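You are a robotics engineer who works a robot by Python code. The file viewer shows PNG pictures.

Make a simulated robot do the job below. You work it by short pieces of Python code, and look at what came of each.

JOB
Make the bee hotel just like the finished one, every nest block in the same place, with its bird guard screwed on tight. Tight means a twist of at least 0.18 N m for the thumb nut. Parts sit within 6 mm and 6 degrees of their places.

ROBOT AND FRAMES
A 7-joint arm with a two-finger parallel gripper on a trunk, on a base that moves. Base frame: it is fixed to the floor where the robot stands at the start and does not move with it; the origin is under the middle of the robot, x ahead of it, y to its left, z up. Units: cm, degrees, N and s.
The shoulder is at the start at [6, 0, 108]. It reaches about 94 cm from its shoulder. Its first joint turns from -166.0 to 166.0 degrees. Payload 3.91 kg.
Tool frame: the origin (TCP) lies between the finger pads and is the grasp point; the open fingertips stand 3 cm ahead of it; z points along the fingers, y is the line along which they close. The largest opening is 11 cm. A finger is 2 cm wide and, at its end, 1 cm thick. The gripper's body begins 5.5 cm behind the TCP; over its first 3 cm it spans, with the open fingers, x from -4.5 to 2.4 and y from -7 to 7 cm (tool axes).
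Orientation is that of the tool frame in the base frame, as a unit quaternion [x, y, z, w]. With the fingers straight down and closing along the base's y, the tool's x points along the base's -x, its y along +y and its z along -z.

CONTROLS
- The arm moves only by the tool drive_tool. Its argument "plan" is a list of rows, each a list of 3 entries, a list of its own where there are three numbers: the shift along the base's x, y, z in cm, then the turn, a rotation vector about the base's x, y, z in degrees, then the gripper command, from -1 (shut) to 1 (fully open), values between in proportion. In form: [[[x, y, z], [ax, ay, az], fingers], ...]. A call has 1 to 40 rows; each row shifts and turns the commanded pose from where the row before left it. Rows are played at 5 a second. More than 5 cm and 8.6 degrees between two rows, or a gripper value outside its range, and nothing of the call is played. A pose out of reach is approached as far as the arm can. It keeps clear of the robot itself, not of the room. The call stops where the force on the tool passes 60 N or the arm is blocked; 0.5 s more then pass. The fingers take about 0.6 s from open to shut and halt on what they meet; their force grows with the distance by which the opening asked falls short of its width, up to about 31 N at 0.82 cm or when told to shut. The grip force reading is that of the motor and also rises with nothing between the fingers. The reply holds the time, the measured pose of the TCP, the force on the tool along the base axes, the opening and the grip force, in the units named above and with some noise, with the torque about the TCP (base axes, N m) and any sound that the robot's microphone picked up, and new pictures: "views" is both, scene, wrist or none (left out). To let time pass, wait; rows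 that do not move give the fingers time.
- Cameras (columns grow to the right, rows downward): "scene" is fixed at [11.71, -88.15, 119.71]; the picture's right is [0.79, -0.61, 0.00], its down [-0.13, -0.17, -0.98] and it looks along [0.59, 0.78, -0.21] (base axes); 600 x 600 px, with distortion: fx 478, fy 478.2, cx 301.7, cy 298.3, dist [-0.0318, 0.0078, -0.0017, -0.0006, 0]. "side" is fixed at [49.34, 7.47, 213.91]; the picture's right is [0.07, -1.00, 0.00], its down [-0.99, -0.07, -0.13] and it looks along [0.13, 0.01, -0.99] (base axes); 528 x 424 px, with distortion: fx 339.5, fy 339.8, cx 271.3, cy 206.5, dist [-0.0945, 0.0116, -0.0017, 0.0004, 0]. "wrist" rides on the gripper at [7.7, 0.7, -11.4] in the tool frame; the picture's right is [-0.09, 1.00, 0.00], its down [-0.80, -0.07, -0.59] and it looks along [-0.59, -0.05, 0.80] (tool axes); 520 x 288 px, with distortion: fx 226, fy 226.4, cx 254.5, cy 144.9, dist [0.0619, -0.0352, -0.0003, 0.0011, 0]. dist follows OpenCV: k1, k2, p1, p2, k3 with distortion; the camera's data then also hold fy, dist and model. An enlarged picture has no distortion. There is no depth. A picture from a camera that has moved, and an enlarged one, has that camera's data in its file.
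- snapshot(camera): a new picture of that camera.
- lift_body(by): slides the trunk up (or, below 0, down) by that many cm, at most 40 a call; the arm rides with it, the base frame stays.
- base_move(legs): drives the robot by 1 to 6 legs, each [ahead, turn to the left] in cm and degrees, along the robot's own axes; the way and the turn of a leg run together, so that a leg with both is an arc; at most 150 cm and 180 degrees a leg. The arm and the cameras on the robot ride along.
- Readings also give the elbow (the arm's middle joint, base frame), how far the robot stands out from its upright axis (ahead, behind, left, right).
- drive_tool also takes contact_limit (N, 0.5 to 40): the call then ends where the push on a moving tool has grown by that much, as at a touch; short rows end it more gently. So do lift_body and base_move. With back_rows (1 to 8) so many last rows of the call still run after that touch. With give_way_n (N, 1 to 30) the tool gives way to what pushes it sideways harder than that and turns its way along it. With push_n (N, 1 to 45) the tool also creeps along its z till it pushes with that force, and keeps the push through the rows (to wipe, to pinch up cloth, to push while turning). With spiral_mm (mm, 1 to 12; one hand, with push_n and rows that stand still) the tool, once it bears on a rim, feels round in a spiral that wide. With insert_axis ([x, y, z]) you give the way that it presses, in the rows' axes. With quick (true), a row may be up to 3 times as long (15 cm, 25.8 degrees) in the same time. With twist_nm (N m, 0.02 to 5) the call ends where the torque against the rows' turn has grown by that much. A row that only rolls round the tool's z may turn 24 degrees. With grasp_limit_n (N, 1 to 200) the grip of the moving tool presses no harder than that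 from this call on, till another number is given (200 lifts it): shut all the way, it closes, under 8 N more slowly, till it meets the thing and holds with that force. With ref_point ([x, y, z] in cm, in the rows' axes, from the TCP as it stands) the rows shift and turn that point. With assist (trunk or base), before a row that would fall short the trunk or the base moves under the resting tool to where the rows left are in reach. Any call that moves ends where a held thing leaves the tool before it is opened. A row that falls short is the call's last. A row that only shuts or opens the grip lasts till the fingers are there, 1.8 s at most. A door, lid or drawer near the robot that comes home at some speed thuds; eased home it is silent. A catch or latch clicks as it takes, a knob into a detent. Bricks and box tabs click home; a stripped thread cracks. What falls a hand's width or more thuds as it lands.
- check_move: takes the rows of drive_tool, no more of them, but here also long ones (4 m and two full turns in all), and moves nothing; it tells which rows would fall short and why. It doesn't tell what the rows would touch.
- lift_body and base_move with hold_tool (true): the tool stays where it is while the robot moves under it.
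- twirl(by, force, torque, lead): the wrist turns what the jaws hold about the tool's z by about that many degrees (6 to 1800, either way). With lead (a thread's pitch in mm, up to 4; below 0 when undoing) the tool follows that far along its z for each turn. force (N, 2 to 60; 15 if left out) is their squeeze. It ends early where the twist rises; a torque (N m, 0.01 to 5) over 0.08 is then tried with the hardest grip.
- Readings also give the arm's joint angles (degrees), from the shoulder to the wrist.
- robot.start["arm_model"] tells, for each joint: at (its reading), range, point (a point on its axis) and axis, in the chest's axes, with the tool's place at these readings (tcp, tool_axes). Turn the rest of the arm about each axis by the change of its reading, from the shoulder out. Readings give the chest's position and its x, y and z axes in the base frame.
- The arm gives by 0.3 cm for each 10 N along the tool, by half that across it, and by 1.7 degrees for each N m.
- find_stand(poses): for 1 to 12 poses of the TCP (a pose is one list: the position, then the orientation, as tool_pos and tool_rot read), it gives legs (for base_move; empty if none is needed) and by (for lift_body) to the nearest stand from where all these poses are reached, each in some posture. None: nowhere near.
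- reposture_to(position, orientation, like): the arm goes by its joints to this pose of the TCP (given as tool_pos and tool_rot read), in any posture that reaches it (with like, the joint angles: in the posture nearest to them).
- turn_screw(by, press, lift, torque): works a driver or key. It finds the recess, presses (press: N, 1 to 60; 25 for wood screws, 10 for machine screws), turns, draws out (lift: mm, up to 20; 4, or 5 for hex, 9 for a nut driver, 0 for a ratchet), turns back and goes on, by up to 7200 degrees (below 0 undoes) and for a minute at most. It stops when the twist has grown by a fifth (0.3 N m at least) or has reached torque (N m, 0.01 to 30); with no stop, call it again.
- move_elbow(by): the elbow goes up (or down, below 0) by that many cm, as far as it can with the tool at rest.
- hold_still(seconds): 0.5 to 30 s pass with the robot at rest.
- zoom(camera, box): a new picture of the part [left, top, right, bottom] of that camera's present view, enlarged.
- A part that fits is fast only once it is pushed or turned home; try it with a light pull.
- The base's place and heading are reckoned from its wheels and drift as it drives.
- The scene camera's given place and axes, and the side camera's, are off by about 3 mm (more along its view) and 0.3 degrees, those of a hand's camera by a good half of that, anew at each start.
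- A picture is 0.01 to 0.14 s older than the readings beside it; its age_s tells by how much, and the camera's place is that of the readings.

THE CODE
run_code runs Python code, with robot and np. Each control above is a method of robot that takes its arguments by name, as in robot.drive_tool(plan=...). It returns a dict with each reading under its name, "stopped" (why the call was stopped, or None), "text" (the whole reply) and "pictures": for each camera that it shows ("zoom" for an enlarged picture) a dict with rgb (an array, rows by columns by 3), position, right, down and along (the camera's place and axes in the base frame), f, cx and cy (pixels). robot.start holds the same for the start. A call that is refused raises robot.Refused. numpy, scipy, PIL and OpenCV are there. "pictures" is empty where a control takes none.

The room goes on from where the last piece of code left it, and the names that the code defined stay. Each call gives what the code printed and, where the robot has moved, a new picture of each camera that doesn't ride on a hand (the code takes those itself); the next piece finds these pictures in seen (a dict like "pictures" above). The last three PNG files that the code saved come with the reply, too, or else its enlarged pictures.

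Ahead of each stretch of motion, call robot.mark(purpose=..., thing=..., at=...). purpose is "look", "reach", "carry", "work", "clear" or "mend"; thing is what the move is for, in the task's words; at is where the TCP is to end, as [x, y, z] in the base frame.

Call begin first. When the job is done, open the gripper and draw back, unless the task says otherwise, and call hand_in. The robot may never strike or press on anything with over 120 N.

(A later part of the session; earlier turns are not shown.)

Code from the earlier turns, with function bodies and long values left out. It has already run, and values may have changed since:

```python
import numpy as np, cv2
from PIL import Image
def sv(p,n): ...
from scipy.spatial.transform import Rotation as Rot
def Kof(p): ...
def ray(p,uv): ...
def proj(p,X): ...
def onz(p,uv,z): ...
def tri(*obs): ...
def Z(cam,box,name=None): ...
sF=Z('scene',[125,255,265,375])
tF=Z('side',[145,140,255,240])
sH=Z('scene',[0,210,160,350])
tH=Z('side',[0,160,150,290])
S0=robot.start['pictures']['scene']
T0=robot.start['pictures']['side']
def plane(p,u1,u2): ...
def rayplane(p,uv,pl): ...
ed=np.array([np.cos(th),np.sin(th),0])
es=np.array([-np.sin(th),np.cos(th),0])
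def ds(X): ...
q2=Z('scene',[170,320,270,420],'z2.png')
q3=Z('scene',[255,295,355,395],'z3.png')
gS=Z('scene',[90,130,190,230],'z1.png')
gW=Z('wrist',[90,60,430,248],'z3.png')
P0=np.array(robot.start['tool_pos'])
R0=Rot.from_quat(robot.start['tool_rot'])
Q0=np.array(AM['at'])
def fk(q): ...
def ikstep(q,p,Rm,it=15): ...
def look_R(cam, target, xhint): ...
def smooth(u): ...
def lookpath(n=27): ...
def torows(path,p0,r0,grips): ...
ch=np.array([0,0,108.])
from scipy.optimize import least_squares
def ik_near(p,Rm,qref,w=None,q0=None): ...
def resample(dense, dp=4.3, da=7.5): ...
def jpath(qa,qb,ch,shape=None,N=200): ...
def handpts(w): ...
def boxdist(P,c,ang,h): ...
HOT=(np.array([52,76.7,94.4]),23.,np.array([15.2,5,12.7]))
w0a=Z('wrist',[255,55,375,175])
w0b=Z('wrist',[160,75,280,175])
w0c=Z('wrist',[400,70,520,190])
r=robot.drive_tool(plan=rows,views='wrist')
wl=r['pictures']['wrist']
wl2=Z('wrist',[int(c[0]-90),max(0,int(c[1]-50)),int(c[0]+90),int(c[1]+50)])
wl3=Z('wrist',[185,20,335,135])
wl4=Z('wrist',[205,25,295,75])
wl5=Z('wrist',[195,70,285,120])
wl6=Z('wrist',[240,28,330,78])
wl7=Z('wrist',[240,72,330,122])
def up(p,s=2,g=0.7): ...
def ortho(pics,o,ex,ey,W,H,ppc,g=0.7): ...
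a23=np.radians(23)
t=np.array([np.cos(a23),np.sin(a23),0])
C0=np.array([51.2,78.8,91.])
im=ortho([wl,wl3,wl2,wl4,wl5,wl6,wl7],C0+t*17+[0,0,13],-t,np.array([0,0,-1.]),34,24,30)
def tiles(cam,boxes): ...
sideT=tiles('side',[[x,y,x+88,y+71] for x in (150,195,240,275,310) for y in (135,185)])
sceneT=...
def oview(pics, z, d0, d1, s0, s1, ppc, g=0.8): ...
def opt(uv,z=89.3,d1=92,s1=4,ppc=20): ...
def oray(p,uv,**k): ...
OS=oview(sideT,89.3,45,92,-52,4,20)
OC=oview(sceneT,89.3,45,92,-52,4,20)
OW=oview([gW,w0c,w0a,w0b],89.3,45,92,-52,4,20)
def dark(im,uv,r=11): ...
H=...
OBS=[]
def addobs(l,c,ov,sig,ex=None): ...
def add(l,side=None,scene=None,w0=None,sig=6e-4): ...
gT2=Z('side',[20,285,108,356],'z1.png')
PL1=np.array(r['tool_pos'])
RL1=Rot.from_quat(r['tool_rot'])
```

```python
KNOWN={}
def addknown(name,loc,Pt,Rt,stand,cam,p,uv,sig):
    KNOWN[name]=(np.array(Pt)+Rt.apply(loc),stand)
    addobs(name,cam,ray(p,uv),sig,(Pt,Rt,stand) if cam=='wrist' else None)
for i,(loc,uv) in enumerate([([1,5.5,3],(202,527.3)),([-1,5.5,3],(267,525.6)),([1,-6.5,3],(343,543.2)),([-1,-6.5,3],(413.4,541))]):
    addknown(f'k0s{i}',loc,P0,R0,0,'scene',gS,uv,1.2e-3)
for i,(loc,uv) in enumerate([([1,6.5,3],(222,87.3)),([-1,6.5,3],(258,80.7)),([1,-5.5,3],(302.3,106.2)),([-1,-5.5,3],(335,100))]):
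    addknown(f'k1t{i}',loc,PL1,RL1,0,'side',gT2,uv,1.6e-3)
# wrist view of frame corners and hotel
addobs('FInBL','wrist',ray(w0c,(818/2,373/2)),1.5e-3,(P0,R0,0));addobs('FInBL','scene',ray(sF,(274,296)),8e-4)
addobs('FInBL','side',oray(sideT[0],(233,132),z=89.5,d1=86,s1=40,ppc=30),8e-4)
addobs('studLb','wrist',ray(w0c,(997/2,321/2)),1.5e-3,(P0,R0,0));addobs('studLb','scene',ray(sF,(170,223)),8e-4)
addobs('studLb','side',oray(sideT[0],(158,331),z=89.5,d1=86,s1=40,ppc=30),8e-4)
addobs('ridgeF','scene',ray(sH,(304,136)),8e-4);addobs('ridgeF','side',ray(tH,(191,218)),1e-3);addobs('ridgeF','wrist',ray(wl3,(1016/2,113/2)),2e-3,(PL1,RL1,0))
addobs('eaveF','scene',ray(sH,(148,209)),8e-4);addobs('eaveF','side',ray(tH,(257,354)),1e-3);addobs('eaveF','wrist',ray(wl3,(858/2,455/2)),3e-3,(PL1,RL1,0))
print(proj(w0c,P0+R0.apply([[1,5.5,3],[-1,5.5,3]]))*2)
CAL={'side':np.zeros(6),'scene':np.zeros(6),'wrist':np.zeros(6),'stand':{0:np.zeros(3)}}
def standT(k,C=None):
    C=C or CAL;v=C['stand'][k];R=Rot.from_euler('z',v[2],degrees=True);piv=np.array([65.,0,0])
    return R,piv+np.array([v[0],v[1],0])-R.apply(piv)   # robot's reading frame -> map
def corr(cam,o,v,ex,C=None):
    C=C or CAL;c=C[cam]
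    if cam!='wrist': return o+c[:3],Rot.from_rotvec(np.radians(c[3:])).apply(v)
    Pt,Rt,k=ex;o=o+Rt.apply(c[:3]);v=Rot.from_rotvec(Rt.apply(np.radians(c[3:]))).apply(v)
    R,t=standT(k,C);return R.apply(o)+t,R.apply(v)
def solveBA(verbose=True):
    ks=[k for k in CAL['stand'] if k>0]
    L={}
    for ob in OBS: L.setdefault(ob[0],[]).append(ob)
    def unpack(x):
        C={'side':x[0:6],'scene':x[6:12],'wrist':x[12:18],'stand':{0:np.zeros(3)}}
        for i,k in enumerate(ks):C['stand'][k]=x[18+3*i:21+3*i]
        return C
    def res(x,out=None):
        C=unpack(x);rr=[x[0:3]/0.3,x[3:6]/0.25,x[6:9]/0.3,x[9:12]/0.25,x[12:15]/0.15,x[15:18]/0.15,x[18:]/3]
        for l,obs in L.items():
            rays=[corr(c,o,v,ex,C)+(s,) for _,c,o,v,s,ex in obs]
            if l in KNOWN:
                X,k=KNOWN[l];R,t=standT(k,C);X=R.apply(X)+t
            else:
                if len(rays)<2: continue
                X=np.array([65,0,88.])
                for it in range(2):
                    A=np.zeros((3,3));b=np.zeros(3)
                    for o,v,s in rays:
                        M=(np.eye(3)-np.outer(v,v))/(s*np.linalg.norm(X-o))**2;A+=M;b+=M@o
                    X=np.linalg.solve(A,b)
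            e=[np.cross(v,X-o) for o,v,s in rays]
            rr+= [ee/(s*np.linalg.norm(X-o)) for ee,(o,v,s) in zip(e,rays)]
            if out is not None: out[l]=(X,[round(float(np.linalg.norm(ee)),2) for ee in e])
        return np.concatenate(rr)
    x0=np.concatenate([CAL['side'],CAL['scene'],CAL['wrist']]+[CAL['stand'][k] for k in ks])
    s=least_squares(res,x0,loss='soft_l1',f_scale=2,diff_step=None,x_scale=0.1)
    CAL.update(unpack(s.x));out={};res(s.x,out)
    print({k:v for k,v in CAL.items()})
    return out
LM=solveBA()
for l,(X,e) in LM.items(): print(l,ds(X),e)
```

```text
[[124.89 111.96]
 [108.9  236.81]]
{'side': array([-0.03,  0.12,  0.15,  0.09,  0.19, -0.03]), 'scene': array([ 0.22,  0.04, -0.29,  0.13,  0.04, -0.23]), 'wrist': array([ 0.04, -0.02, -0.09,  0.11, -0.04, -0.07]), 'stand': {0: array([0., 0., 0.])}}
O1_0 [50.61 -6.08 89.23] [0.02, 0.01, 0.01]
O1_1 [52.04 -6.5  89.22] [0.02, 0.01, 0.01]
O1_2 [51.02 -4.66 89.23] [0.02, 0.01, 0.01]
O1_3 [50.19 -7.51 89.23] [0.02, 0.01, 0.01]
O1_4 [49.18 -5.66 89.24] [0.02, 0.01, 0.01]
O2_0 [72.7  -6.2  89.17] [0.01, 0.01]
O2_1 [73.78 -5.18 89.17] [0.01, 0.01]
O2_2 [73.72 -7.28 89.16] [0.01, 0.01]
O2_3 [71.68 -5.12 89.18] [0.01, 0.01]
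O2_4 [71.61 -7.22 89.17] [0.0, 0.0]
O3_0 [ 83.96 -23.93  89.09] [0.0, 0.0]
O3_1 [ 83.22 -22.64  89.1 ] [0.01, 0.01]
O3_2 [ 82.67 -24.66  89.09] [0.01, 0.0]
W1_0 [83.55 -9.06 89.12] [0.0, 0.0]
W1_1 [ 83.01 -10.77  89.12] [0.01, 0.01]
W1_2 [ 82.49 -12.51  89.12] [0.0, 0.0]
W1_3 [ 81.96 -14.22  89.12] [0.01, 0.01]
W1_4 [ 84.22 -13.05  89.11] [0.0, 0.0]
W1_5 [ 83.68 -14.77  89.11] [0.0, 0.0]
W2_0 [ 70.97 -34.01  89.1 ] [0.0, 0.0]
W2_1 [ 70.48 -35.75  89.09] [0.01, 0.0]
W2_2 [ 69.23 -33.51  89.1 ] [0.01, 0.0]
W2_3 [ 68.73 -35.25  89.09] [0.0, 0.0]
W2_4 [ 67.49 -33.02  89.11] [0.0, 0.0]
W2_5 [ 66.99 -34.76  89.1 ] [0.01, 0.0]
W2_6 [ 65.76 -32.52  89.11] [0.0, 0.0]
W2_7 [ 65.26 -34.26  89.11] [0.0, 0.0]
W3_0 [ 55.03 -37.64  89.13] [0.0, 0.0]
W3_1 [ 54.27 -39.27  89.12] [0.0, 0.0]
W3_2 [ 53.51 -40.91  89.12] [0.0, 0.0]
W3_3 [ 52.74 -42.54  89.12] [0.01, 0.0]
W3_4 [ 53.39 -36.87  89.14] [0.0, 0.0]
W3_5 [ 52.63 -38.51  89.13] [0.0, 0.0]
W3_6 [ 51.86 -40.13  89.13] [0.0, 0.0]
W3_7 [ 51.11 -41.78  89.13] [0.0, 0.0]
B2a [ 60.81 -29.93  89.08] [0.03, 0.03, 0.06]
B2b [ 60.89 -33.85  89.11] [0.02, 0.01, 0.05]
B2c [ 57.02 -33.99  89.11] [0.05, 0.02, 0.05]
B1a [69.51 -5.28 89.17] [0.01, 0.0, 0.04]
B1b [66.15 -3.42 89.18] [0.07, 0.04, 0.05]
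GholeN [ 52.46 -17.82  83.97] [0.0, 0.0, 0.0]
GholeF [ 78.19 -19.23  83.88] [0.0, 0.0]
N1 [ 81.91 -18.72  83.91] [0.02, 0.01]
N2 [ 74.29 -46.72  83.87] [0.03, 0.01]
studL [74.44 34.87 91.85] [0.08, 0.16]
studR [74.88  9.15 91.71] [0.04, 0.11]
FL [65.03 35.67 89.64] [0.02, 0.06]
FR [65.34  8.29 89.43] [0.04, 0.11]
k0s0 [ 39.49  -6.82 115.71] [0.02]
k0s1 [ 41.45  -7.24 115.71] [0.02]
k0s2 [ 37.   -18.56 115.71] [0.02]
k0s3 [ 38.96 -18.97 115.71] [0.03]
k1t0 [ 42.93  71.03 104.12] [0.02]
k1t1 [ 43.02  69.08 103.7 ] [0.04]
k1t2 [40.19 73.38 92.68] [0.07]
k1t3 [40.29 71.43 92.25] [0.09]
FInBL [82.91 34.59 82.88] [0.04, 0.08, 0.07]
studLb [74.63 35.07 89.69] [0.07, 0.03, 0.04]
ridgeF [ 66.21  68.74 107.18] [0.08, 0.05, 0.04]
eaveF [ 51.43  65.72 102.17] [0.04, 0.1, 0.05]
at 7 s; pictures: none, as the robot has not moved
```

```python
import inspect
LEVEL=[l for l in LM if l[:2] in('O1','O2','O3','W1','W2','W3') and '_' in l]
def solveBA(verbose=True):
    ks=[k for k in CAL['stand'] if k>0]
    L={}
    for ob in OBS: L.setdefault(ob[0],[]).append(ob)
    def unpack(x):
        C={'side':x[0:6],'scene':x[6:12],'wrist':x[12:18],'stand':{0:np.zeros(3)}}
        for i,k in enumerate(ks):C['stand'][k]=x[18+3*i:21+3*i]
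        return C
    def res(x,out=None):
        C=unpack(x);rr=[x[0:3]/0.3,x[3:6]/0.25,x[6:9]/0.3,x[9:12]/0.25,x[12:15]/0.15,x[15:18]/0.15,x[18:]/3];zs=[]
        for l,obs in L.items():
            rays=[corr(c,o,v,ex,C)+(s,) for _,c,o,v,s,ex in obs]
            if l in KNOWN:
                X,k=KNOWN[l];R,t=standT(k,C);X=R.apply(X)+t
            else:
                if len(rays)<2: continue
                X=np.array([65,0,88.])
                for it in range(2):
                    A=np.zeros((3,3));b=np.zeros(3)
                    for o,v,s in rays:
                        M=(np.eye(3)-np.outer(v,v))/(s*np.linalg.norm(X-o))**2;A+=M;b+=M@o
                    X=np.linalg.solve(A,b)
            e=[np.cross(v,X-o) for o,v,s in rays]
            rr+= [ee/(s*np.linalg.norm(X-o)) for ee,(o,v,s) in zip(e,rays)]
            if l in LEVEL: zs.append(X[2])
            if out is not None: out[l]=(X,[round(float(np.linalg.norm(ee)),2) for ee in e])
        zs=np.array(zs);rr.append((zs-zs.mean())/0.03)
        return np.concatenate(rr)
    x0=np.concatenate([CAL['side'],CAL['scene'],CAL['wrist']]+[CAL['stand'][k] for k in ks])
    s=least_squares(res,x0,loss='soft_l1',f_scale=2,x_scale=0.1,max_nfev=15)
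    CAL.update(unpack(s.x));out={};res(s.x,out)
    print({k:v for k,v in CAL.items()})
    return out
LM=solveBA()
for l,(X,e) in LM.items():
    if '_' not in l or l.endswith('_0'): print(l,ds(X),e)
def fix(p,cam,ex=None):
    q=dict(p);o=np.array(p['position'],float)
    for k in('right','down','along'):
        oo,q[k]=corr(cam,o,np.array(p[k],float),ex)
    q['position']=oo;return q
ZT=np.mean([LM[l][0][2] for l in LEVEL]);print(ZT)
sideF=[fix(p,'side') for p in sideT];sceneF=[fix(p,'scene') for p in sceneT]
Image.fromarray(oview(sideF,ZT,46,88,-24,2,36)).save('z1.png')
Image.fromarray(oview(sideF,ZT,46,88,-50,-20,36)).save('z2.png')
Image.fromarray(oview(sceneF,ZT,70,92,-50,2,26)).save('z3.png')
```

```text
{'side': array([-0.02,  0.09,  0.23,  0.06,  0.18, -0.03]), 'scene': array([ 0.24,  0.07, -0.23,  0.03, -0.15, -0.21]), 'wrist': array([ 0.03, -0.08, -0.13,  0.16, -0.1 , -0.09]), 'stand': {0: array([0., 0., 0.])}}
O1_0 [50.63 -6.19 89.28] [0.01, 0.01, 0.01]
O2_0 [72.71 -6.3  89.28] [0.01, 0.01]
O3_0 [ 83.96 -24.02  89.28] [0.0, 0.0]
W1_0 [83.55 -9.16 89.27] [0.01, 0.01]
W2_0 [ 70.98 -34.1   89.28] [0.0, 0.0]
W3_0 [ 55.05 -37.73  89.27] [0.0, 0.0]
B2a [ 60.82 -30.03  89.22] [0.02, 0.03, 0.08]
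B2b [ 60.9  -33.94  89.25] [0.02, 0.01, 0.06]
B2c [ 57.03 -34.08  89.25] [0.05, 0.02, 0.05]
B1a [69.52 -5.39 89.26] [0.01, 0.0, 0.04]
B1b [66.17 -3.52 89.26] [0.07, 0.04, 0.05]
GholeN [ 52.49 -17.94  84.06] [0.01, 0.01, 0.0]
GholeF [ 78.2  -19.33  84.04] [0.0, 0.0]
N1 [ 81.92 -18.82  84.08] [0.02, 0.02]
N2 [ 74.3 -46.8  84.1] [0.05, 0.01]
studL [74.46 34.79 91.85] [0.08, 0.16]
studR [74.89  9.06 91.78] [0.04, 0.1]
FL [65.06 35.59 89.6 ] [0.03, 0.06]
FR [65.36  8.19 89.48] [0.04, 0.11]
k0s0 [ 39.49  -6.82 115.71] [0.03]
k0s1 [ 41.45  -7.24 115.71] [0.03]
k0s2 [ 37.   -18.56 115.71] [0.02]
k0s3 [ 38.96 -18.97 115.71] [0.02]
k1t0 [ 42.93  71.03 104.12] [0.08]
k1t1 [ 43.02  69.08 103.7 ] [0.09]
k1t2 [40.19 73.38 92.68] [0.13]
k1t3 [40.29 71.43 92.25] [0.16]
FInBL [82.94 34.49 82.9 ] [0.04, 0.07, 0.06]
studLb [74.66 34.99 89.69] [0.07, 0.03, 0.04]
ridgeF [ 66.22  68.72 107.09] [0.1, 0.02, 0.04]
eaveF [ 51.44  65.68 102.07] [0.03, 0.13, 0.04]
89.27415533392542
at 7 s; pictures: z1.png, z2.png, z3.png
```

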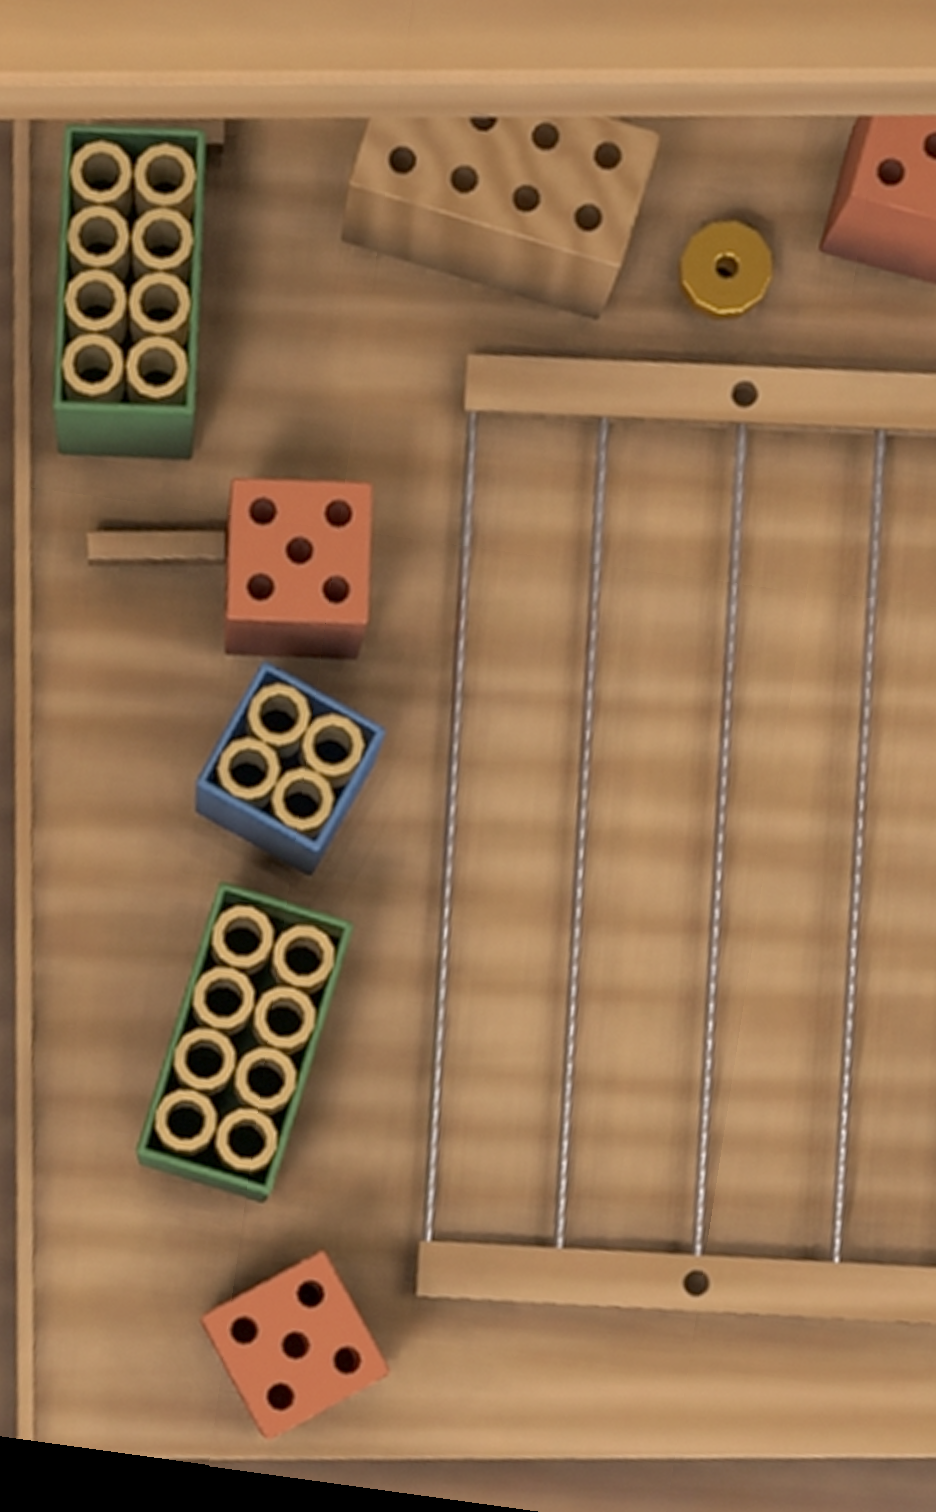

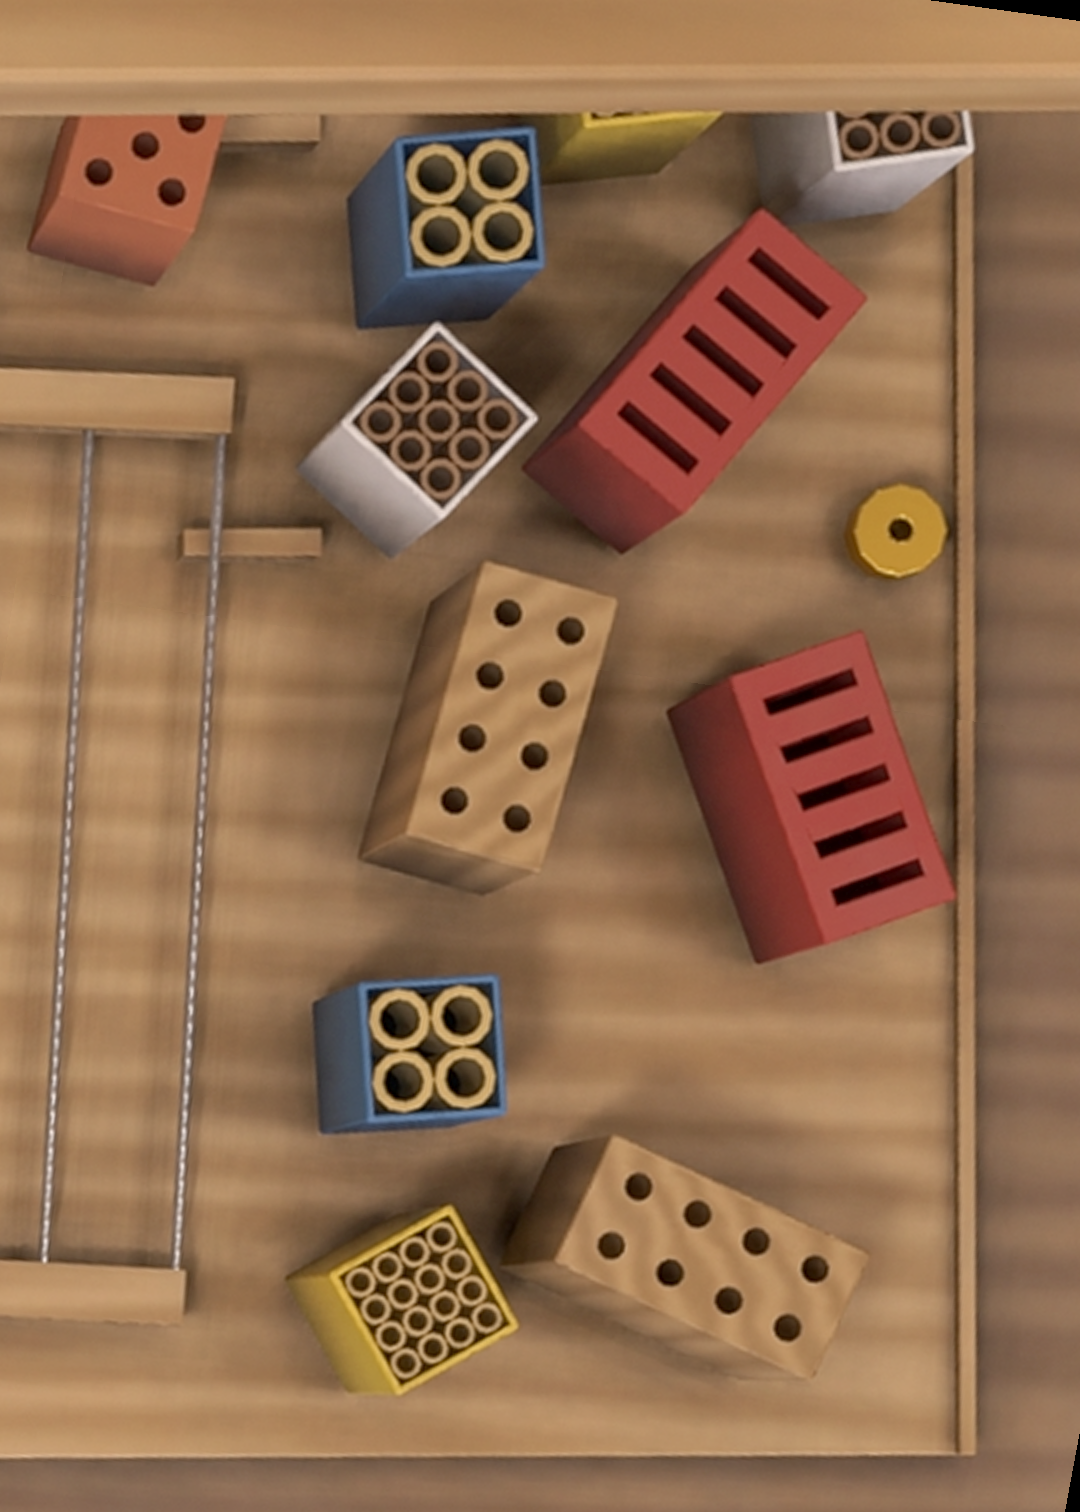

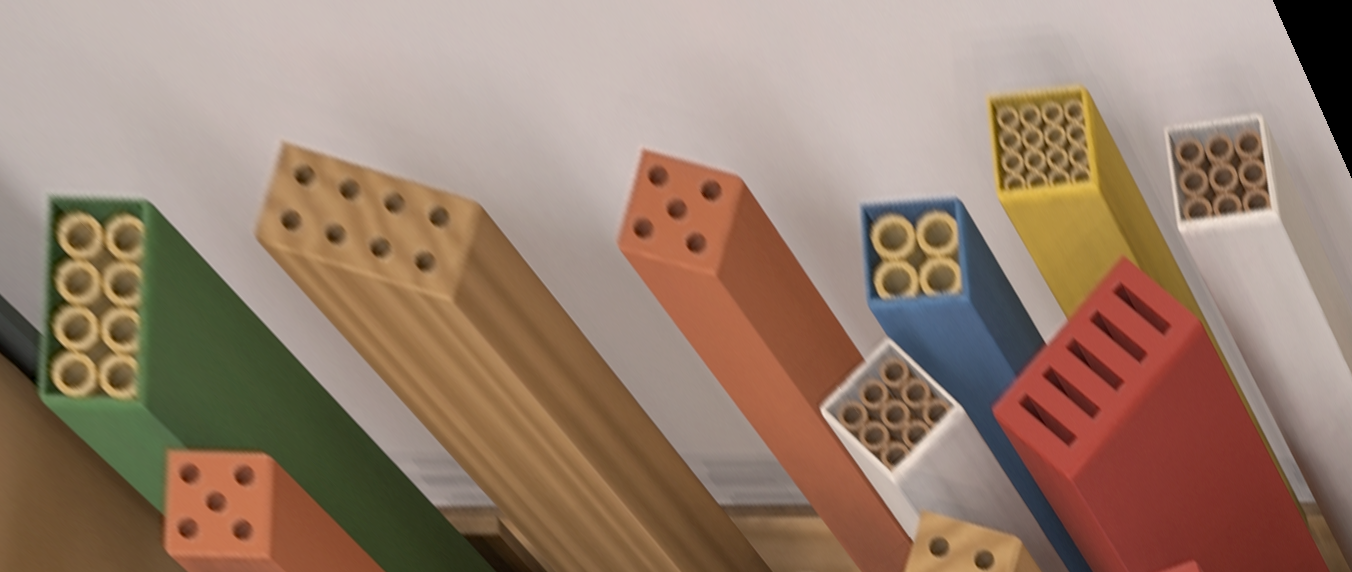

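```python
fS=lambda p:fix(p,'scene');fT=lambda p:fix(p,'side')
def tri2(*rays):
    A=np.zeros((3,3));b=np.zeros(3)
    for o,v in rays: M=np.eye(3)-np.outer(v,v);A+=M;b+=M@o
    X=np.linalg.solve(A,b);return ds(X),[round(float(np.linalg.norm(np.cross(v,X-o))),2) for o,v in rays]
z1r=lambda uv:oray(sideF[0],uv,z=ZT,d1=88,s1=2,ppc=36);z2r=lambda uv:oray(sideF[0],uv,z=ZT,d1=88,s1=-20,ppc=36)
print('guard near bar R out',tri2(z2r((183,1323)),ray(fS(q2),(461,398))),'bottom',tri2(z2r((181,1323)),ray(fS(q2),(461,429))))
print('guard near bar R in',tri2(z2r((186,1270)),ray(fS(q2),(497,387))))
print('guard near bar L out',tri2(z1r((417,1295)),ray(fS(q2),(166,299))),tri2(z1r((418,1295)),ray(fS(q2),(166,325))))
print('guard far bar L in',tri2(z1r((465,409)),ray(fS(q3),(178,291))))
print('O1 bottom',tri2(ray(fS(sF),(262,557)),(opt((268,1440),ZT,88,2,36),np.array([0,0,1.]))),tri2(ray(fS(sF),(255,432)),(opt((268,1440),ZT,88,2,36),np.array([0,0,1.]))))
fr=lambda uv:oray(sideT[0],uv,z=89.5,d1=86,s1=40,ppc=30)
frc=lambda uv:corr('side',*fr(uv),None)
print('front wall top left outer',tri2(frc((208,626)),ray(fS(sF),(59,278))))
print('back wall top left inner',tri2(frc((199,104)),ray(fS(sF),(273,235)),corr('wrist',*ray(w0c,(884/2,425/2)),(P0,R0,0))))
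print('left wall back outer top',tri2(frc((132,42)),corr('wrist',*ray(w0c,(952/2,469/2)),(P0,R0,0))))
print('left wall back inner top',tri2(frc((178,41)),ray(fS(sF),(287,207)),corr('wrist',*ray(w0c,(917/2,474/2)),(P0,R0,0))))
print('roof eave L',tri2(ray(fS(sF),(262,184)),corr('wrist',*ray(w0c,(1005/2,479/2)),(P0,R0,0))))
o,v=ray(fS(S0),(104,170));print('room corner',ds(o+v*((98-o@es)/(v@es))))
wz=Z('side',[410,110,528,205],'z1.png')
bz=Z('scene',[340,340,440,440],'z2.png')
Image.fromarray(oview(sideF,89.62,62,86,5,39,36)).save('z3.png')
```

```text
guard near bar R out (array([ 51.31, -25.95,  84.46]), [0.01, 0.01]) bottom (array([ 51.28, -26.03,  83.46]), [0.05, 0.05])
guard near bar R in (array([ 52.83, -26.03,  84.38]), [0.01, 0.01])
guard near bar L out (array([52.13, -9.89, 83.62]), [0.0, 0.0]) (array([52.11, -9.94, 82.68]), [0.05, 0.05])
guard far bar L in (array([ 77.9 , -11.33,  83.64]), [0.07, 0.07])
O1 bottom (array([49.44, -6.46, 82.18]), [1.76, 1.76]) (array([49.42, -6.45, 88.72]), [1.75, 1.75])
front wall top left outer (array([65.07, 33.98, 87.55]), [0.01, 0.01])
back wall top left inner (array([82.76, 34.25, 87.53]), [0.03, 0.1, 0.1])
left wall back outer top (array([84.25, 35.93, 89.65]), [0.05, 0.05])
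left wall back inner top (array([84.34, 34.49, 89.47]), [0.08, 0.06, 0.13])
roof eave L (array([84.21, 37.25, 90.85]), [0.05, 0.05])
room corner [ 91.64  98.   130.02]
at 7 s; pictures: z1.png, z2.png, z3.png
```

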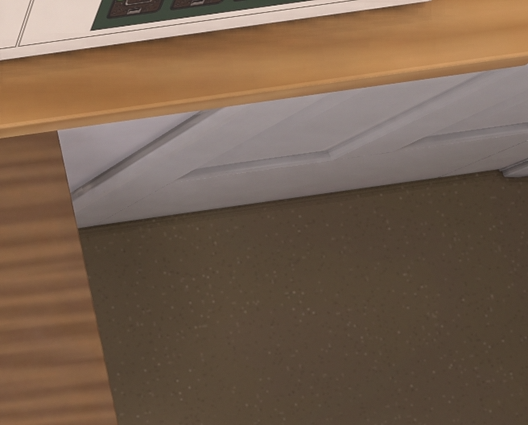

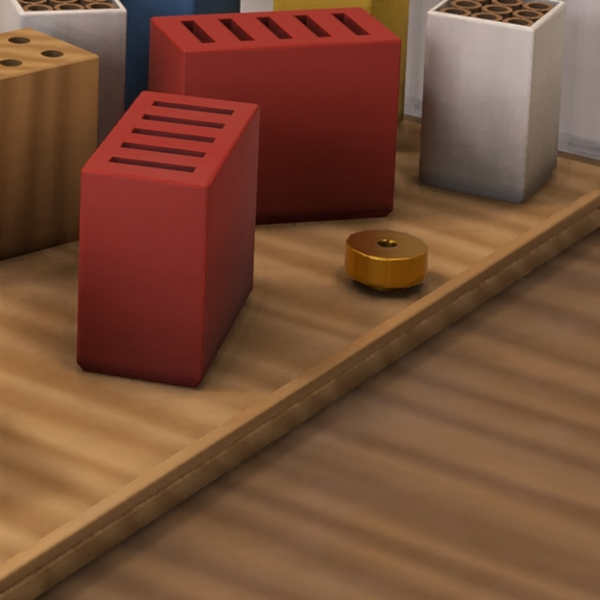

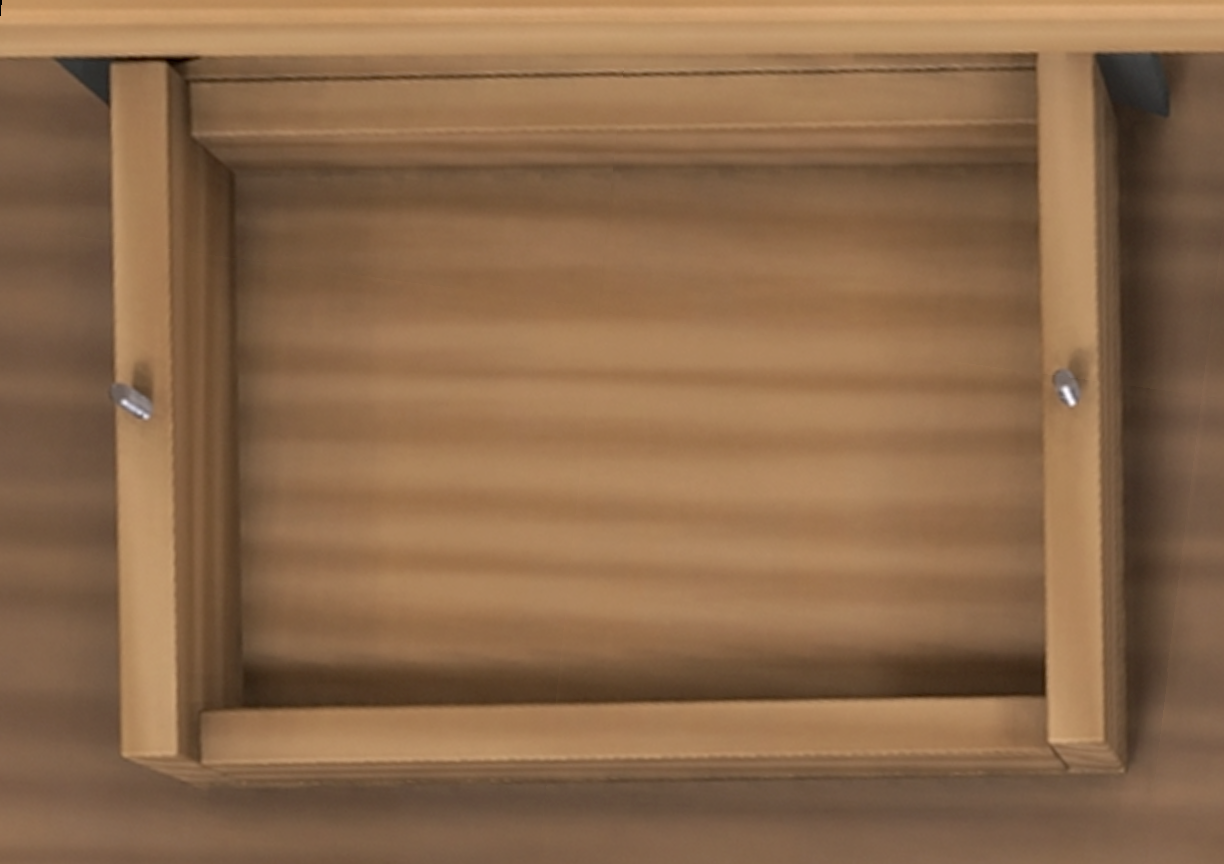

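```python
def px2ds(uv,d1,s1,ppc): return np.array([d1-uv[1]/ppc,s1-uv[0]/ppc])
def rectfit(cs):
    cs=np.array(cs);c=cs.mean(0);e=[cs[(i+1)%4]-cs[i] for i in range(4)];l=[np.linalg.norm(x) for x in e]
    u=e[0]-e[2];v=e[1]-e[3]
    if np.linalg.norm(v)>np.linalg.norm(u)*1.3: u,v=v,-u
    v=np.array([v[1],-v[0]]);v=v if v@u>0 else -v
    a=u*np.linalg.norm(u)+v*np.linalg.norm(v);ang=np.degrees(np.arctan2(a[1],a[0]));dbl=max(l)>6
    m=180 if dbl else 90
    return dict(c=c,a=(ang+m/2)%m-m/2,L=7.8 if dbl else 3.85,l=np.round(l,2))
C1={'G2':[(66,126),(204,130),(195,409),(55,405)],'O2':[(232,478),(372,483),(367,622),(228,617)],'B1':[(265,663),(385,731),(317,851),(197,783)],
'G1':[(221,883),(353,923),(271,1191),(138,1150)],'O1':[(323,1250),(390,1373),(268,1440),(201,1318)]}
C2={'B3':[(396,138),(535,127),(546,266),(407,277)],'Wh1':[(437,321),(538,417),(442,519),(341,422)],'R2':[(763,207),(867,296),(683,511),(578,421)],
'W2':[(484,561),(618,598),(540,871),(406,834)],'R1':[(731,675),(862,630),(956,897),(825,944)],'B2':[(360,981),(498,975),(506,1114),(367,1121)],
'Y1':[(330,1271),(452,1204),(519,1328),(397,1395)],'W3':[(612,1134),(869,1254),(811,1380),(554,1261)]}
C3={'W1':[(284,142),(477,201),(448,298),(255,238)],'O3':[(643,149),(740,176),(714,273),(617,246)],'Y2':[(987,95),(1086,86),(1096,186),(997,196)],'Wh2':[(1164,128),(1263,114),(1277,215),(1178,229)]}
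BL={}
for C,(d1,s1,pp) in ((C1,(88,2,36)),(C2,(88,-20,36)),(C3,(92,2,26))):
    for k,cs in C.items(): BL[k]=rectfit([px2ds(u,d1,s1,pp) for u in cs]);print(k,BL[k])
def fo(uv,z):
    o,v=oray(sideF[0],uv,z=89.62,d1=86,s1=39,ppc=36);return ds(o+v*(z-o[2])/v[2])[:2]
Lw=[fo(u,89.6) for u in[(167,62),(178,755)]];Rw=[fo(u,89.6) for u in[(1037,53),(1049,742)]]
Fw=[fo(u,87.55) for u in[(202,713),(1046,696)]];Bw=[fo(u,87.55) for u in[(194,136),(1038,121)]]
print(Lw,Rw,Fw,Bw)
for i in range(4):
    s=robot.snapshot(camera='wrist');p=s['pictures']['wrist'];print(s['text'][:200],p['position'],np.array(p['along'])*100,list(s.keys()) if i==0 else '')
```

```text
G2 {'c': array([80.57, -1.61]), 'a': np.float64(-1.9723490017333916), 'L': 7.8, 'l': array([3.83, 7.75, 3.89, 7.76])}
O2 {'c': array([72.72, -6.33]), 'a': np.float64(-1.9538606437546804), 'L': 3.85, 'l': array([3.89, 3.86, 3.86, 3.86])}
B1 {'c': array([66.97, -6.08]), 'a': np.float64(-29.538782259558104), 'L': 3.85, 'l': array([3.83, 3.83, 3.83, 3.83])}
G1 {'c': array([59.2 , -4.83]), 'a': np.float64(-17.112008183524665), 'L': 7.8, 'l': array([3.83, 7.79, 3.87, 7.77])}
O1 {'c': array([50.63, -6.21]), 'a': np.float64(28.815192930435614), 'L': 3.85, 'l': array([3.89, 3.87, 3.87, 3.88])}
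B3 {'c': array([ 82.39, -33.08]), 'a': np.float64(4.524768472834182), 'L': 3.85, 'l': array([3.87, 3.87, 3.87, 3.87])}
Wh1 {'c': array([ 76.34, -32.21]), 'a': np.float64(-43.549774424277416), 'L': 3.85, 'l': array([3.87, 3.89, 3.89, 3.87])}
R2 {'c': array([ 78.03, -40.08]), 'a': np.float64(-40.67691388023093), 'L': 7.8, 'l': array([3.8 , 7.86, 3.84, 7.86])}
W2 {'c': array([ 68.11, -34.22]), 'a': np.float64(-15.846868007570322), 'L': 7.8, 'l': array([3.86, 7.89, 3.86, 7.89])}
R1 {'c': array([ 66.15, -43.43]), 'a': np.float64(19.332053024441706), 'L': 7.8, 'l': array([3.85, 7.86, 3.87, 7.92])}
B2 {'c': array([ 58.9 , -32.02]), 'a': np.float64(2.8836991834053265), 'L': 3.85, 'l': array([3.84, 3.87, 3.87, 3.89])}
Y1 {'c': array([ 51.9 , -31.79]), 'a': np.float64(28.576585709646196), 'L': 3.85, 'l': array([3.87, 3.92, 3.87, 3.92])}
W3 {'c': array([ 53.08, -39.76]), 'a': np.float64(65.12195938305041), 'L': 7.8, 'l': array([7.88, 3.85, 7.87, 3.88])}
W1 {'c': array([ 83.55, -12.08]), 'a': np.float64(72.9472101855142), 'L': 7.8, 'l': array([7.76, 3.89, 7.77, 3.86])}
O3 {'c': array([ 83.88, -24.1 ]), 'a': np.float64(-15.280466088555954), 'L': 3.85, 'l': array([3.87, 3.86, 3.87, 3.86])}
Y2 {'c': array([ 86.59, -38.06]), 'a': np.float64(5.583378815342371), 'L': 3.85, 'l': array([3.82, 3.87, 3.83, 3.9 ])}
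Wh2 {'c': array([ 85.4 , -44.94]), 'a': np.float64(7.968838872130547), 'L': 3.85, 'l': array([3.85, 3.92, 3.85, 3.92])}
[array([84.28, 34.37]), array([65.03, 34.06])] [array([84.53, 10.2 ]), array([65.39,  9.86])] [array([66.47, 33.99]), array([66.95, 10.16])] [array([82.76, 34.22]), array([83.18, 10.38])]
taken [ 10.47  81.37 103.11] [ 88.2  -31.77 -34.81] ['stopped', 'text', 'taken', 'pictures']
taken [ 10.47  81.37 103.11] [ 88.2  -31.77 -34.81] 
taken [ 10.47  81.37 103.11] [ 88.2  -31.77 -34.81] 
taken [ 10.47  81.37 103.11] [ 88.2  -31.77 -34.81]
at 7 s; pictures: none, as the robot has not moved
```

```python
FC=np.array([74.84,22.12]);FA=1.0
def rot2(a): a=np.radians(a);return np.array([[np.cos(a),-np.sin(a)],[np.sin(a),np.cos(a)]])
def cell(r,c): return FC+rot2(FA)@np.array([(2.5-r)*4.02,(3.5-c)*4.0])
def W3d(dsv,z): return ed*dsv[0]+es*dsv[1]+np.array([0,0,z])
bz=Z('side',[210,270,340,375],'z1.png');bz2=Z('scene',[0,400,260,600],'z2.png')
for z in(15,25,35): print(z,[onz(fT(T0),u,z) for u in[(244,291),(320,296)]])
for z in(75,90): print(z,[onz(fT(T0),u,z) for u in[(226,335),(322,342)]])
print('shelf fronts',[ds(o+v*((43.2-o@ed)/(v@ed))) for o,v in[ray(fS(S0),u) for u in[(200,500),(200,600),(100,565)]]])
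sh=np.array([21.3,-5.0])
for k,b in BL.items(): print(k,round(np.hypot(*(b['c']-sh)),1),end='; ')
print([round(np.hypot(*(cell(r,c)-sh)),1) for r,c in[(1,1.5),(1,3),(2,1.5),(3.5,1)]])
for j4 in(5,15,25,35,45,55): 
    q=Q0.copy();q[3]=j4;print(j4,np.linalg.norm(fk(q)[2][5]-[6,0,0]).round(1),end=', ')
```

```text
15 [array([24.32, 21.78, 15.  ]), array([ 24.6 , -22.19,  15.  ])]
25 [array([25.57, 21.07, 25.  ]), array([ 25.84, -20.69,  25.  ])]
35 [array([26.83, 20.35, 35.  ]), array([ 27.08, -19.2 ,  35.  ])]
75 [array([13.83, 23.35, 75.  ]), array([ 13.86, -15.19,  75.  ])]
90 [array([17.66, 21.65, 90.  ]), array([ 17.68, -12.74,  90.  ])]
shelf fronts [array([ 43.2 , -20.59,  61.99]), array([ 43.2 , -18.7 ,  37.28]), array([43.2 , 27.04, 19.45])]
G2 59.4; O2 51.4; B1 45.7; G1 37.9; O1 29.4; B3 67.2; Wh1 61.4; R2 66.7; W2 55.2; R1 59.1; B2 46.3; Y1 40.7; W3 47.1; W1 62.6; O3 65.4; Y2 73.2; Wh2 75.5; [np.float64(69.1), np.float64(66.3), np.float64(65.6), np.float64(61.7)]
5 73.3, 15 73.4, 25 72.9, 35 71.9, 45 70.4, 55 68.3,
at 7 s; pictures: z1.png, z2.png
```

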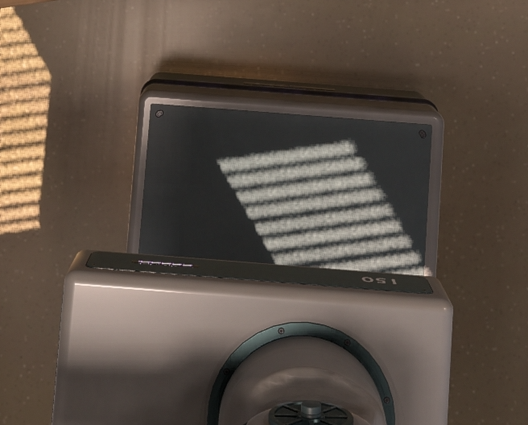

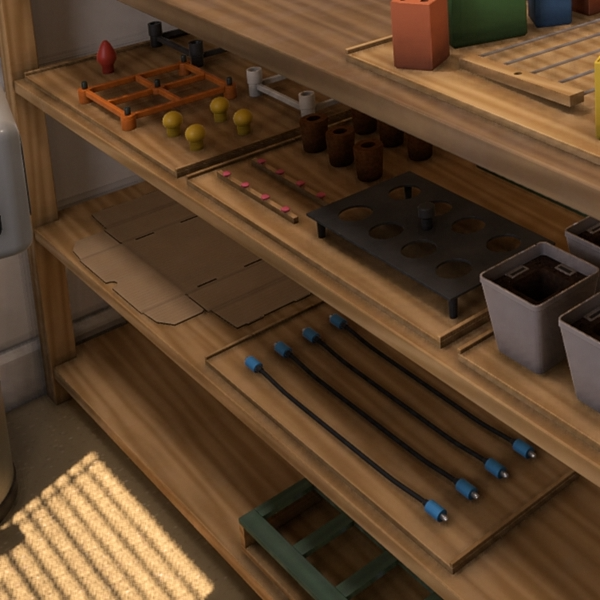

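```python
def Rdown(az,tilt=0.):
    # tool pointing down, tool x at azimuth az (base frame); tilt>0 leans the wrist toward tool +x
    a=np.radians(az);x=np.array([np.cos(a),np.sin(a),0]);z=np.array([0,0,-1.]);y=np.cross(z,x)
    return Rot.from_matrix(np.array([x,y,z]).T)*Rot.from_euler('y',-tilt,degrees=True)
print(Rdown(180).as_quat(),Rdown(180,15).as_matrix()[:,2])
last=r
def cur(): return np.array(last['tool_pos']),Rot.from_quat(last['tool_rot'])
PH=np.array([47.2,-5.1,108.]);RH=Rdown(253)
qH,e=ik_near(PH-ch,RH.as_matrix(),np.array([6,10,0,110,0,60,-80.]));print(qH,e)
qn=np.array(last['joint angles'])
D,Q=jpath(qH,qn,ch,lambda u: np.array([1-(1-u)**1.9,u**2.6,u,u**1.6,u,u,u]));D=D[::-1]
Pc,Rc=cur();off=Pc-D[0][0];offR=(Rc*D[0][1].inv()).as_rotvec()
D=[(p+off*(1-i/199),Rot.from_rotvec(offR*(1-i/199))*rr) for i,(p,rr) in enumerate(D)]
path=resample(D,4.6,8.0);rows=torows(path,Pc,Rc,np.interp(np.arange(len(path)),[0,len(path)-8,len(path)-1],[1,1,0.0]))
for (p,rr),row in zip(path,rows):
    R=rr.as_matrix();print(ds(p+3*R[:,2]),ds(p-20.5*R[:,2]),round(np.linalg.norm(row[0]),1),round(np.linalg.norm(row[1]),1),boxdist(p+rr.apply(handpts(11)),*HOT).min().round(1))
print(len(rows),robot.check_move(plan=rows)['text'])
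```

```text
[0. 1. 0. 0.] [ 0.26 -0.   -0.97]
[  6.96   9.97  -0.09 113.73   0.01  56.29 -80.06] 0.00018477125416601508
[ 41.5   72.11 100.11] [ 18.69  69.01 104.82] 2.5 2.8 8.8
[ 41.58  73.26 104.56] [ 18.93  68.48 108.64] 4.5 5.4 10.1
[ 41.73  74.05 109.06] [ 19.4   67.57 112.47] 4.5 5.8 12.2
[ 42.    74.43 113.6 ] [ 20.13  66.24 116.29] 4.5 6.5 11.8
[ 42.42  74.32 118.1 ] [ 21.2   64.42 120.07] 4.4 7.4 11.7
[ 43.    73.7  122.03] [ 22.54  62.23 123.43] 4.0 7.8 12.6
[ 43.72  72.66 125.16] [ 24.05  59.85 126.2 ] 3.4 7.8 14.1
[ 44.57  71.28 127.51] [ 25.68  57.33 128.44] 2.9 7.8 15.6
[ 45.55  69.61 129.14] [ 27.4   54.72 130.21] 2.7 7.8 16.5
[ 46.65  67.68 130.11] [ 29.18  52.04 131.59] 2.6 7.8 17.4
[ 47.87  65.49 130.47] [ 30.99  49.28 132.62] 2.6 7.8 18.1
[ 49.19  63.04 130.3 ] [ 32.82  46.46 133.35] 2.9 7.8 18.4
[ 50.59  60.3  129.63] [ 34.65  43.55 133.82] 3.2 7.8 18.3
[ 52.06  57.24 128.54] [ 36.47  40.54 134.07] 3.5 7.8 18.3
[ 53.55  53.82 127.07] [ 38.26  37.42 134.12] 3.9 7.8 18.8
[ 55.01  50.01 125.29] [ 40.    34.16 134.01] 4.3 7.7 18.6
[ 56.31  46.01 123.36] [ 41.58  30.94 133.77] 4.5 7.3 17.1
[ 57.38  41.93 121.41] [ 42.97  27.8  133.46] 4.5 6.8 16.9
[ 58.22  37.78 119.48] [ 44.19  24.71 133.08] 4.5 6.3 18.3
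[ 58.81  33.55 117.61] [ 45.25  21.65 132.67] 4.5 6.0 20.8
[ 59.14  29.25 115.81] [ 46.15  18.6  132.24] 4.5 5.7 23.9
[ 59.19  24.9  114.1 ] [ 46.9   15.53 131.8 ] 4.5 5.4 27.6
[ 58.96  20.52 112.5 ] [ 47.48  12.45 131.35] 4.5 5.2 31.7
[ 58.43  16.12 111.02] [ 47.9    9.34 130.9 ] 4.5 5.0 36.0
[ 57.6   11.72 109.67] [ 48.16   6.2  130.47] 4.5 4.8 40.4
[ 56.47   7.36 108.47] [ 48.24   3.02 130.05] 4.5 4.7 44.3
[ 55.03   3.05 107.42] [ 48.13  -0.19 129.65] 4.5 4.6 48.1
[ 53.28  -1.18 106.54] [ 47.82  -3.43 129.29] 4.5 4.5 51.9
[ 51.24  -5.3  105.84] [ 47.31  -6.7  128.97] 4.5 4.4 55.8
[ 48.91  -9.28 105.34] [ 46.57  -9.99 128.71] 4.5 4.3 59.7
[ 46.33 -13.12 105.04] [ 45.61 -13.3  128.53] 4.5 4.2 63.5
[ 45.11 -14.8  105.  ] [ 45.11 -14.8  128.5 ] 2.0 1.8 65.2
32 every row is in reach
at 7 s; pictures: scene, side
```

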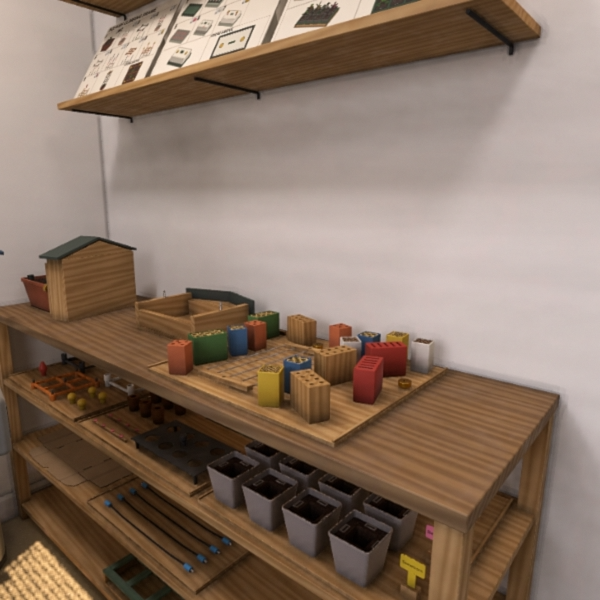

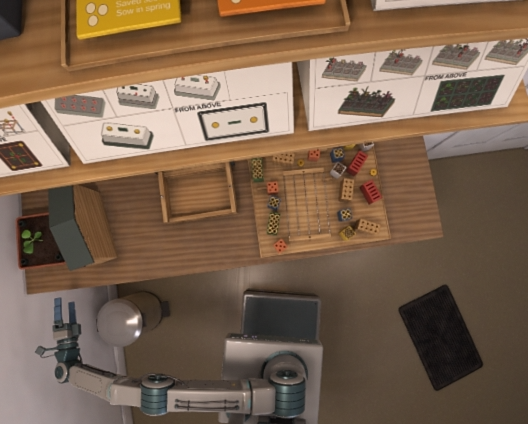

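```python
robot.mark(purpose='reach',thing='wooden nest block',at=[85.0,5.6,90.9])
last=robot.drive_tool(plan=rows);print(last['text'])
if last['stopped'] is None:
    PH0,RH0=cur();gS2=Z('scene',[125,185,225,285]);wH0=[Z('wrist',b) for b in([130,0,390,144],)]
    last=robot.base_move(legs=[[0,-26],[16.0,38]]);print(last['text'])
    w=robot.snapshot(camera='wrist')['pictures']['wrist'];sv(w,'z1.png')
```

```text
time_s: 13.9
tool_pos: [46.96, -5.11, 108.1]
tool_rot: [-0.594, 0.804, -0.001, 0.0]
wrist_force: [0.2, 0.3, -0.7]
torque: [0.01, 0.02, 0.01]
grip_width: 5.45
gripper_force: 0.1
joint angles: [4.6, 9.8, -2.7, 113.9, 0.6, 56.4, -80.7]
elbow: [16.18, -0.84, 144.7]
joints allow a turn about the tool's z of: [260.0, -90.0]
trunk travel left (down, up): [-52.5, 8.5]
robot x, y, heading: [-0.16, 0.21, 0.1]
stands out: [53.1, 25.0, 25.8, 25.8]
chest position: [-0.03, -0.12, 108.05]
chest axes: [[1.0, 0.0, 0.0], [0.0, 1.0, -0.0001], [0.0, 0.0001, 1.0]]
time_s: 17.5
tool_pos: [62.72, 2.82, 108.02]
tool_rot: [-0.675, 0.738, 0.0, 0.0]
wrist_force: [-0.4, -0.1, -0.3]
torque: [-0.01, -0.01, -0.03]
grip_width: 5.45
gripper_force: 0.0
joint angles: [4.6, 9.8, -2.7, 113.9, 0.5, 56.3, -80.6]
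elbow: [31.62, 0.28, 144.76]
trunk travel left (down, up): [-52.5, 8.5]
robot x, y, heading: [15.24, -1.98, 11.8]
stands out: [53.1, 25.3, 25.8, 25.8]
chest position: [15.66, -1.97, 108.07]
chest axes: [[0.9787, 0.2053, 0.0001], [-0.2053, 0.9787, 0.0], [0.0, -0.0001, 1.0]]
at 17 s; pictures: scene, side, z1.png
```

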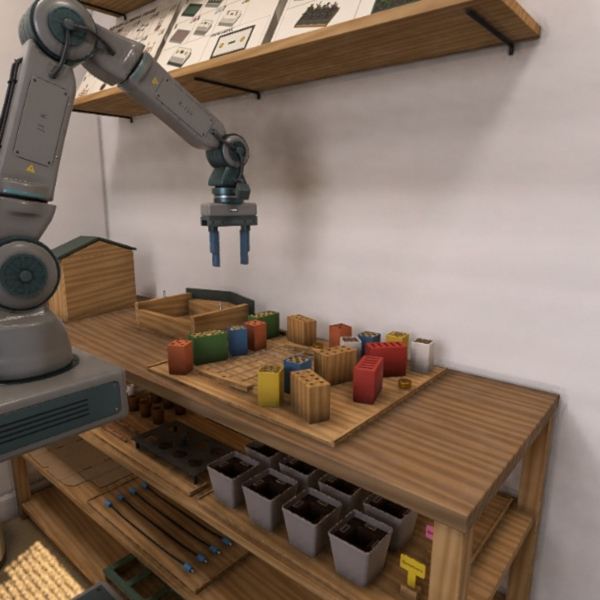

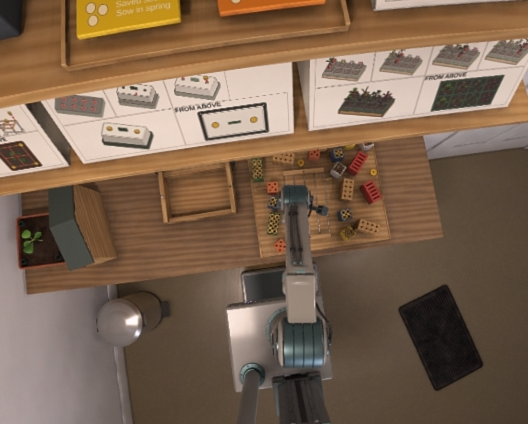

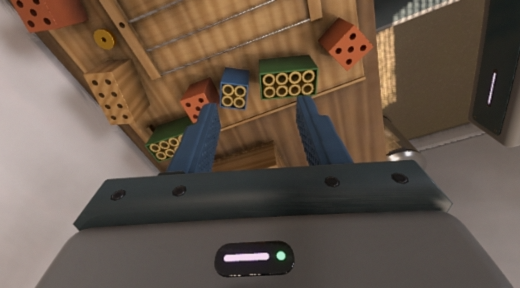

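```python
CAL['stand'][1]=np.zeros(3)
P1,R1=cur()
def wtiles(boxes): return [Z('wrist',b) for b in boxes]
w1=wtiles([[0,0,130,72],[60,50,190,122],[130,70,260,142],[280,5,410,77],[80,0,210,72],[200,40,330,112]])
fW=lambda p,P,R,k=1:fix(p,'wrist',(P,R,k))
O=oview([fW(p,P1,R1) for p in [w]+w1],ZT,45,92,-28,4,20);Image.fromarray(O).save('z1.png')
gS3=Z('scene',[180,185,280,285],'z2.png');sv(gS2,'z3.png')
hw=5.45/2
for nm,p,P,R in(('now',gS3,P1,R1),('before',gS2,PH0,RH0)):
    print(nm,proj(fS(p),P+R.apply([[1,hw+1,3],[1,hw,3],[1,-hw,3],[1,-hw-1,3]])))
```

```text
now [[219.33 491.01]
 [245.74 488.88]
 [384.94 477.68]
 [409.65 475.69]]
before [[190.06 560.33]
 [224.42 558.4 ]
 [406.94 548.13]
 [439.59 546.29]]
at 17 s; pictures: z1.png, z2.png, z3.png
```

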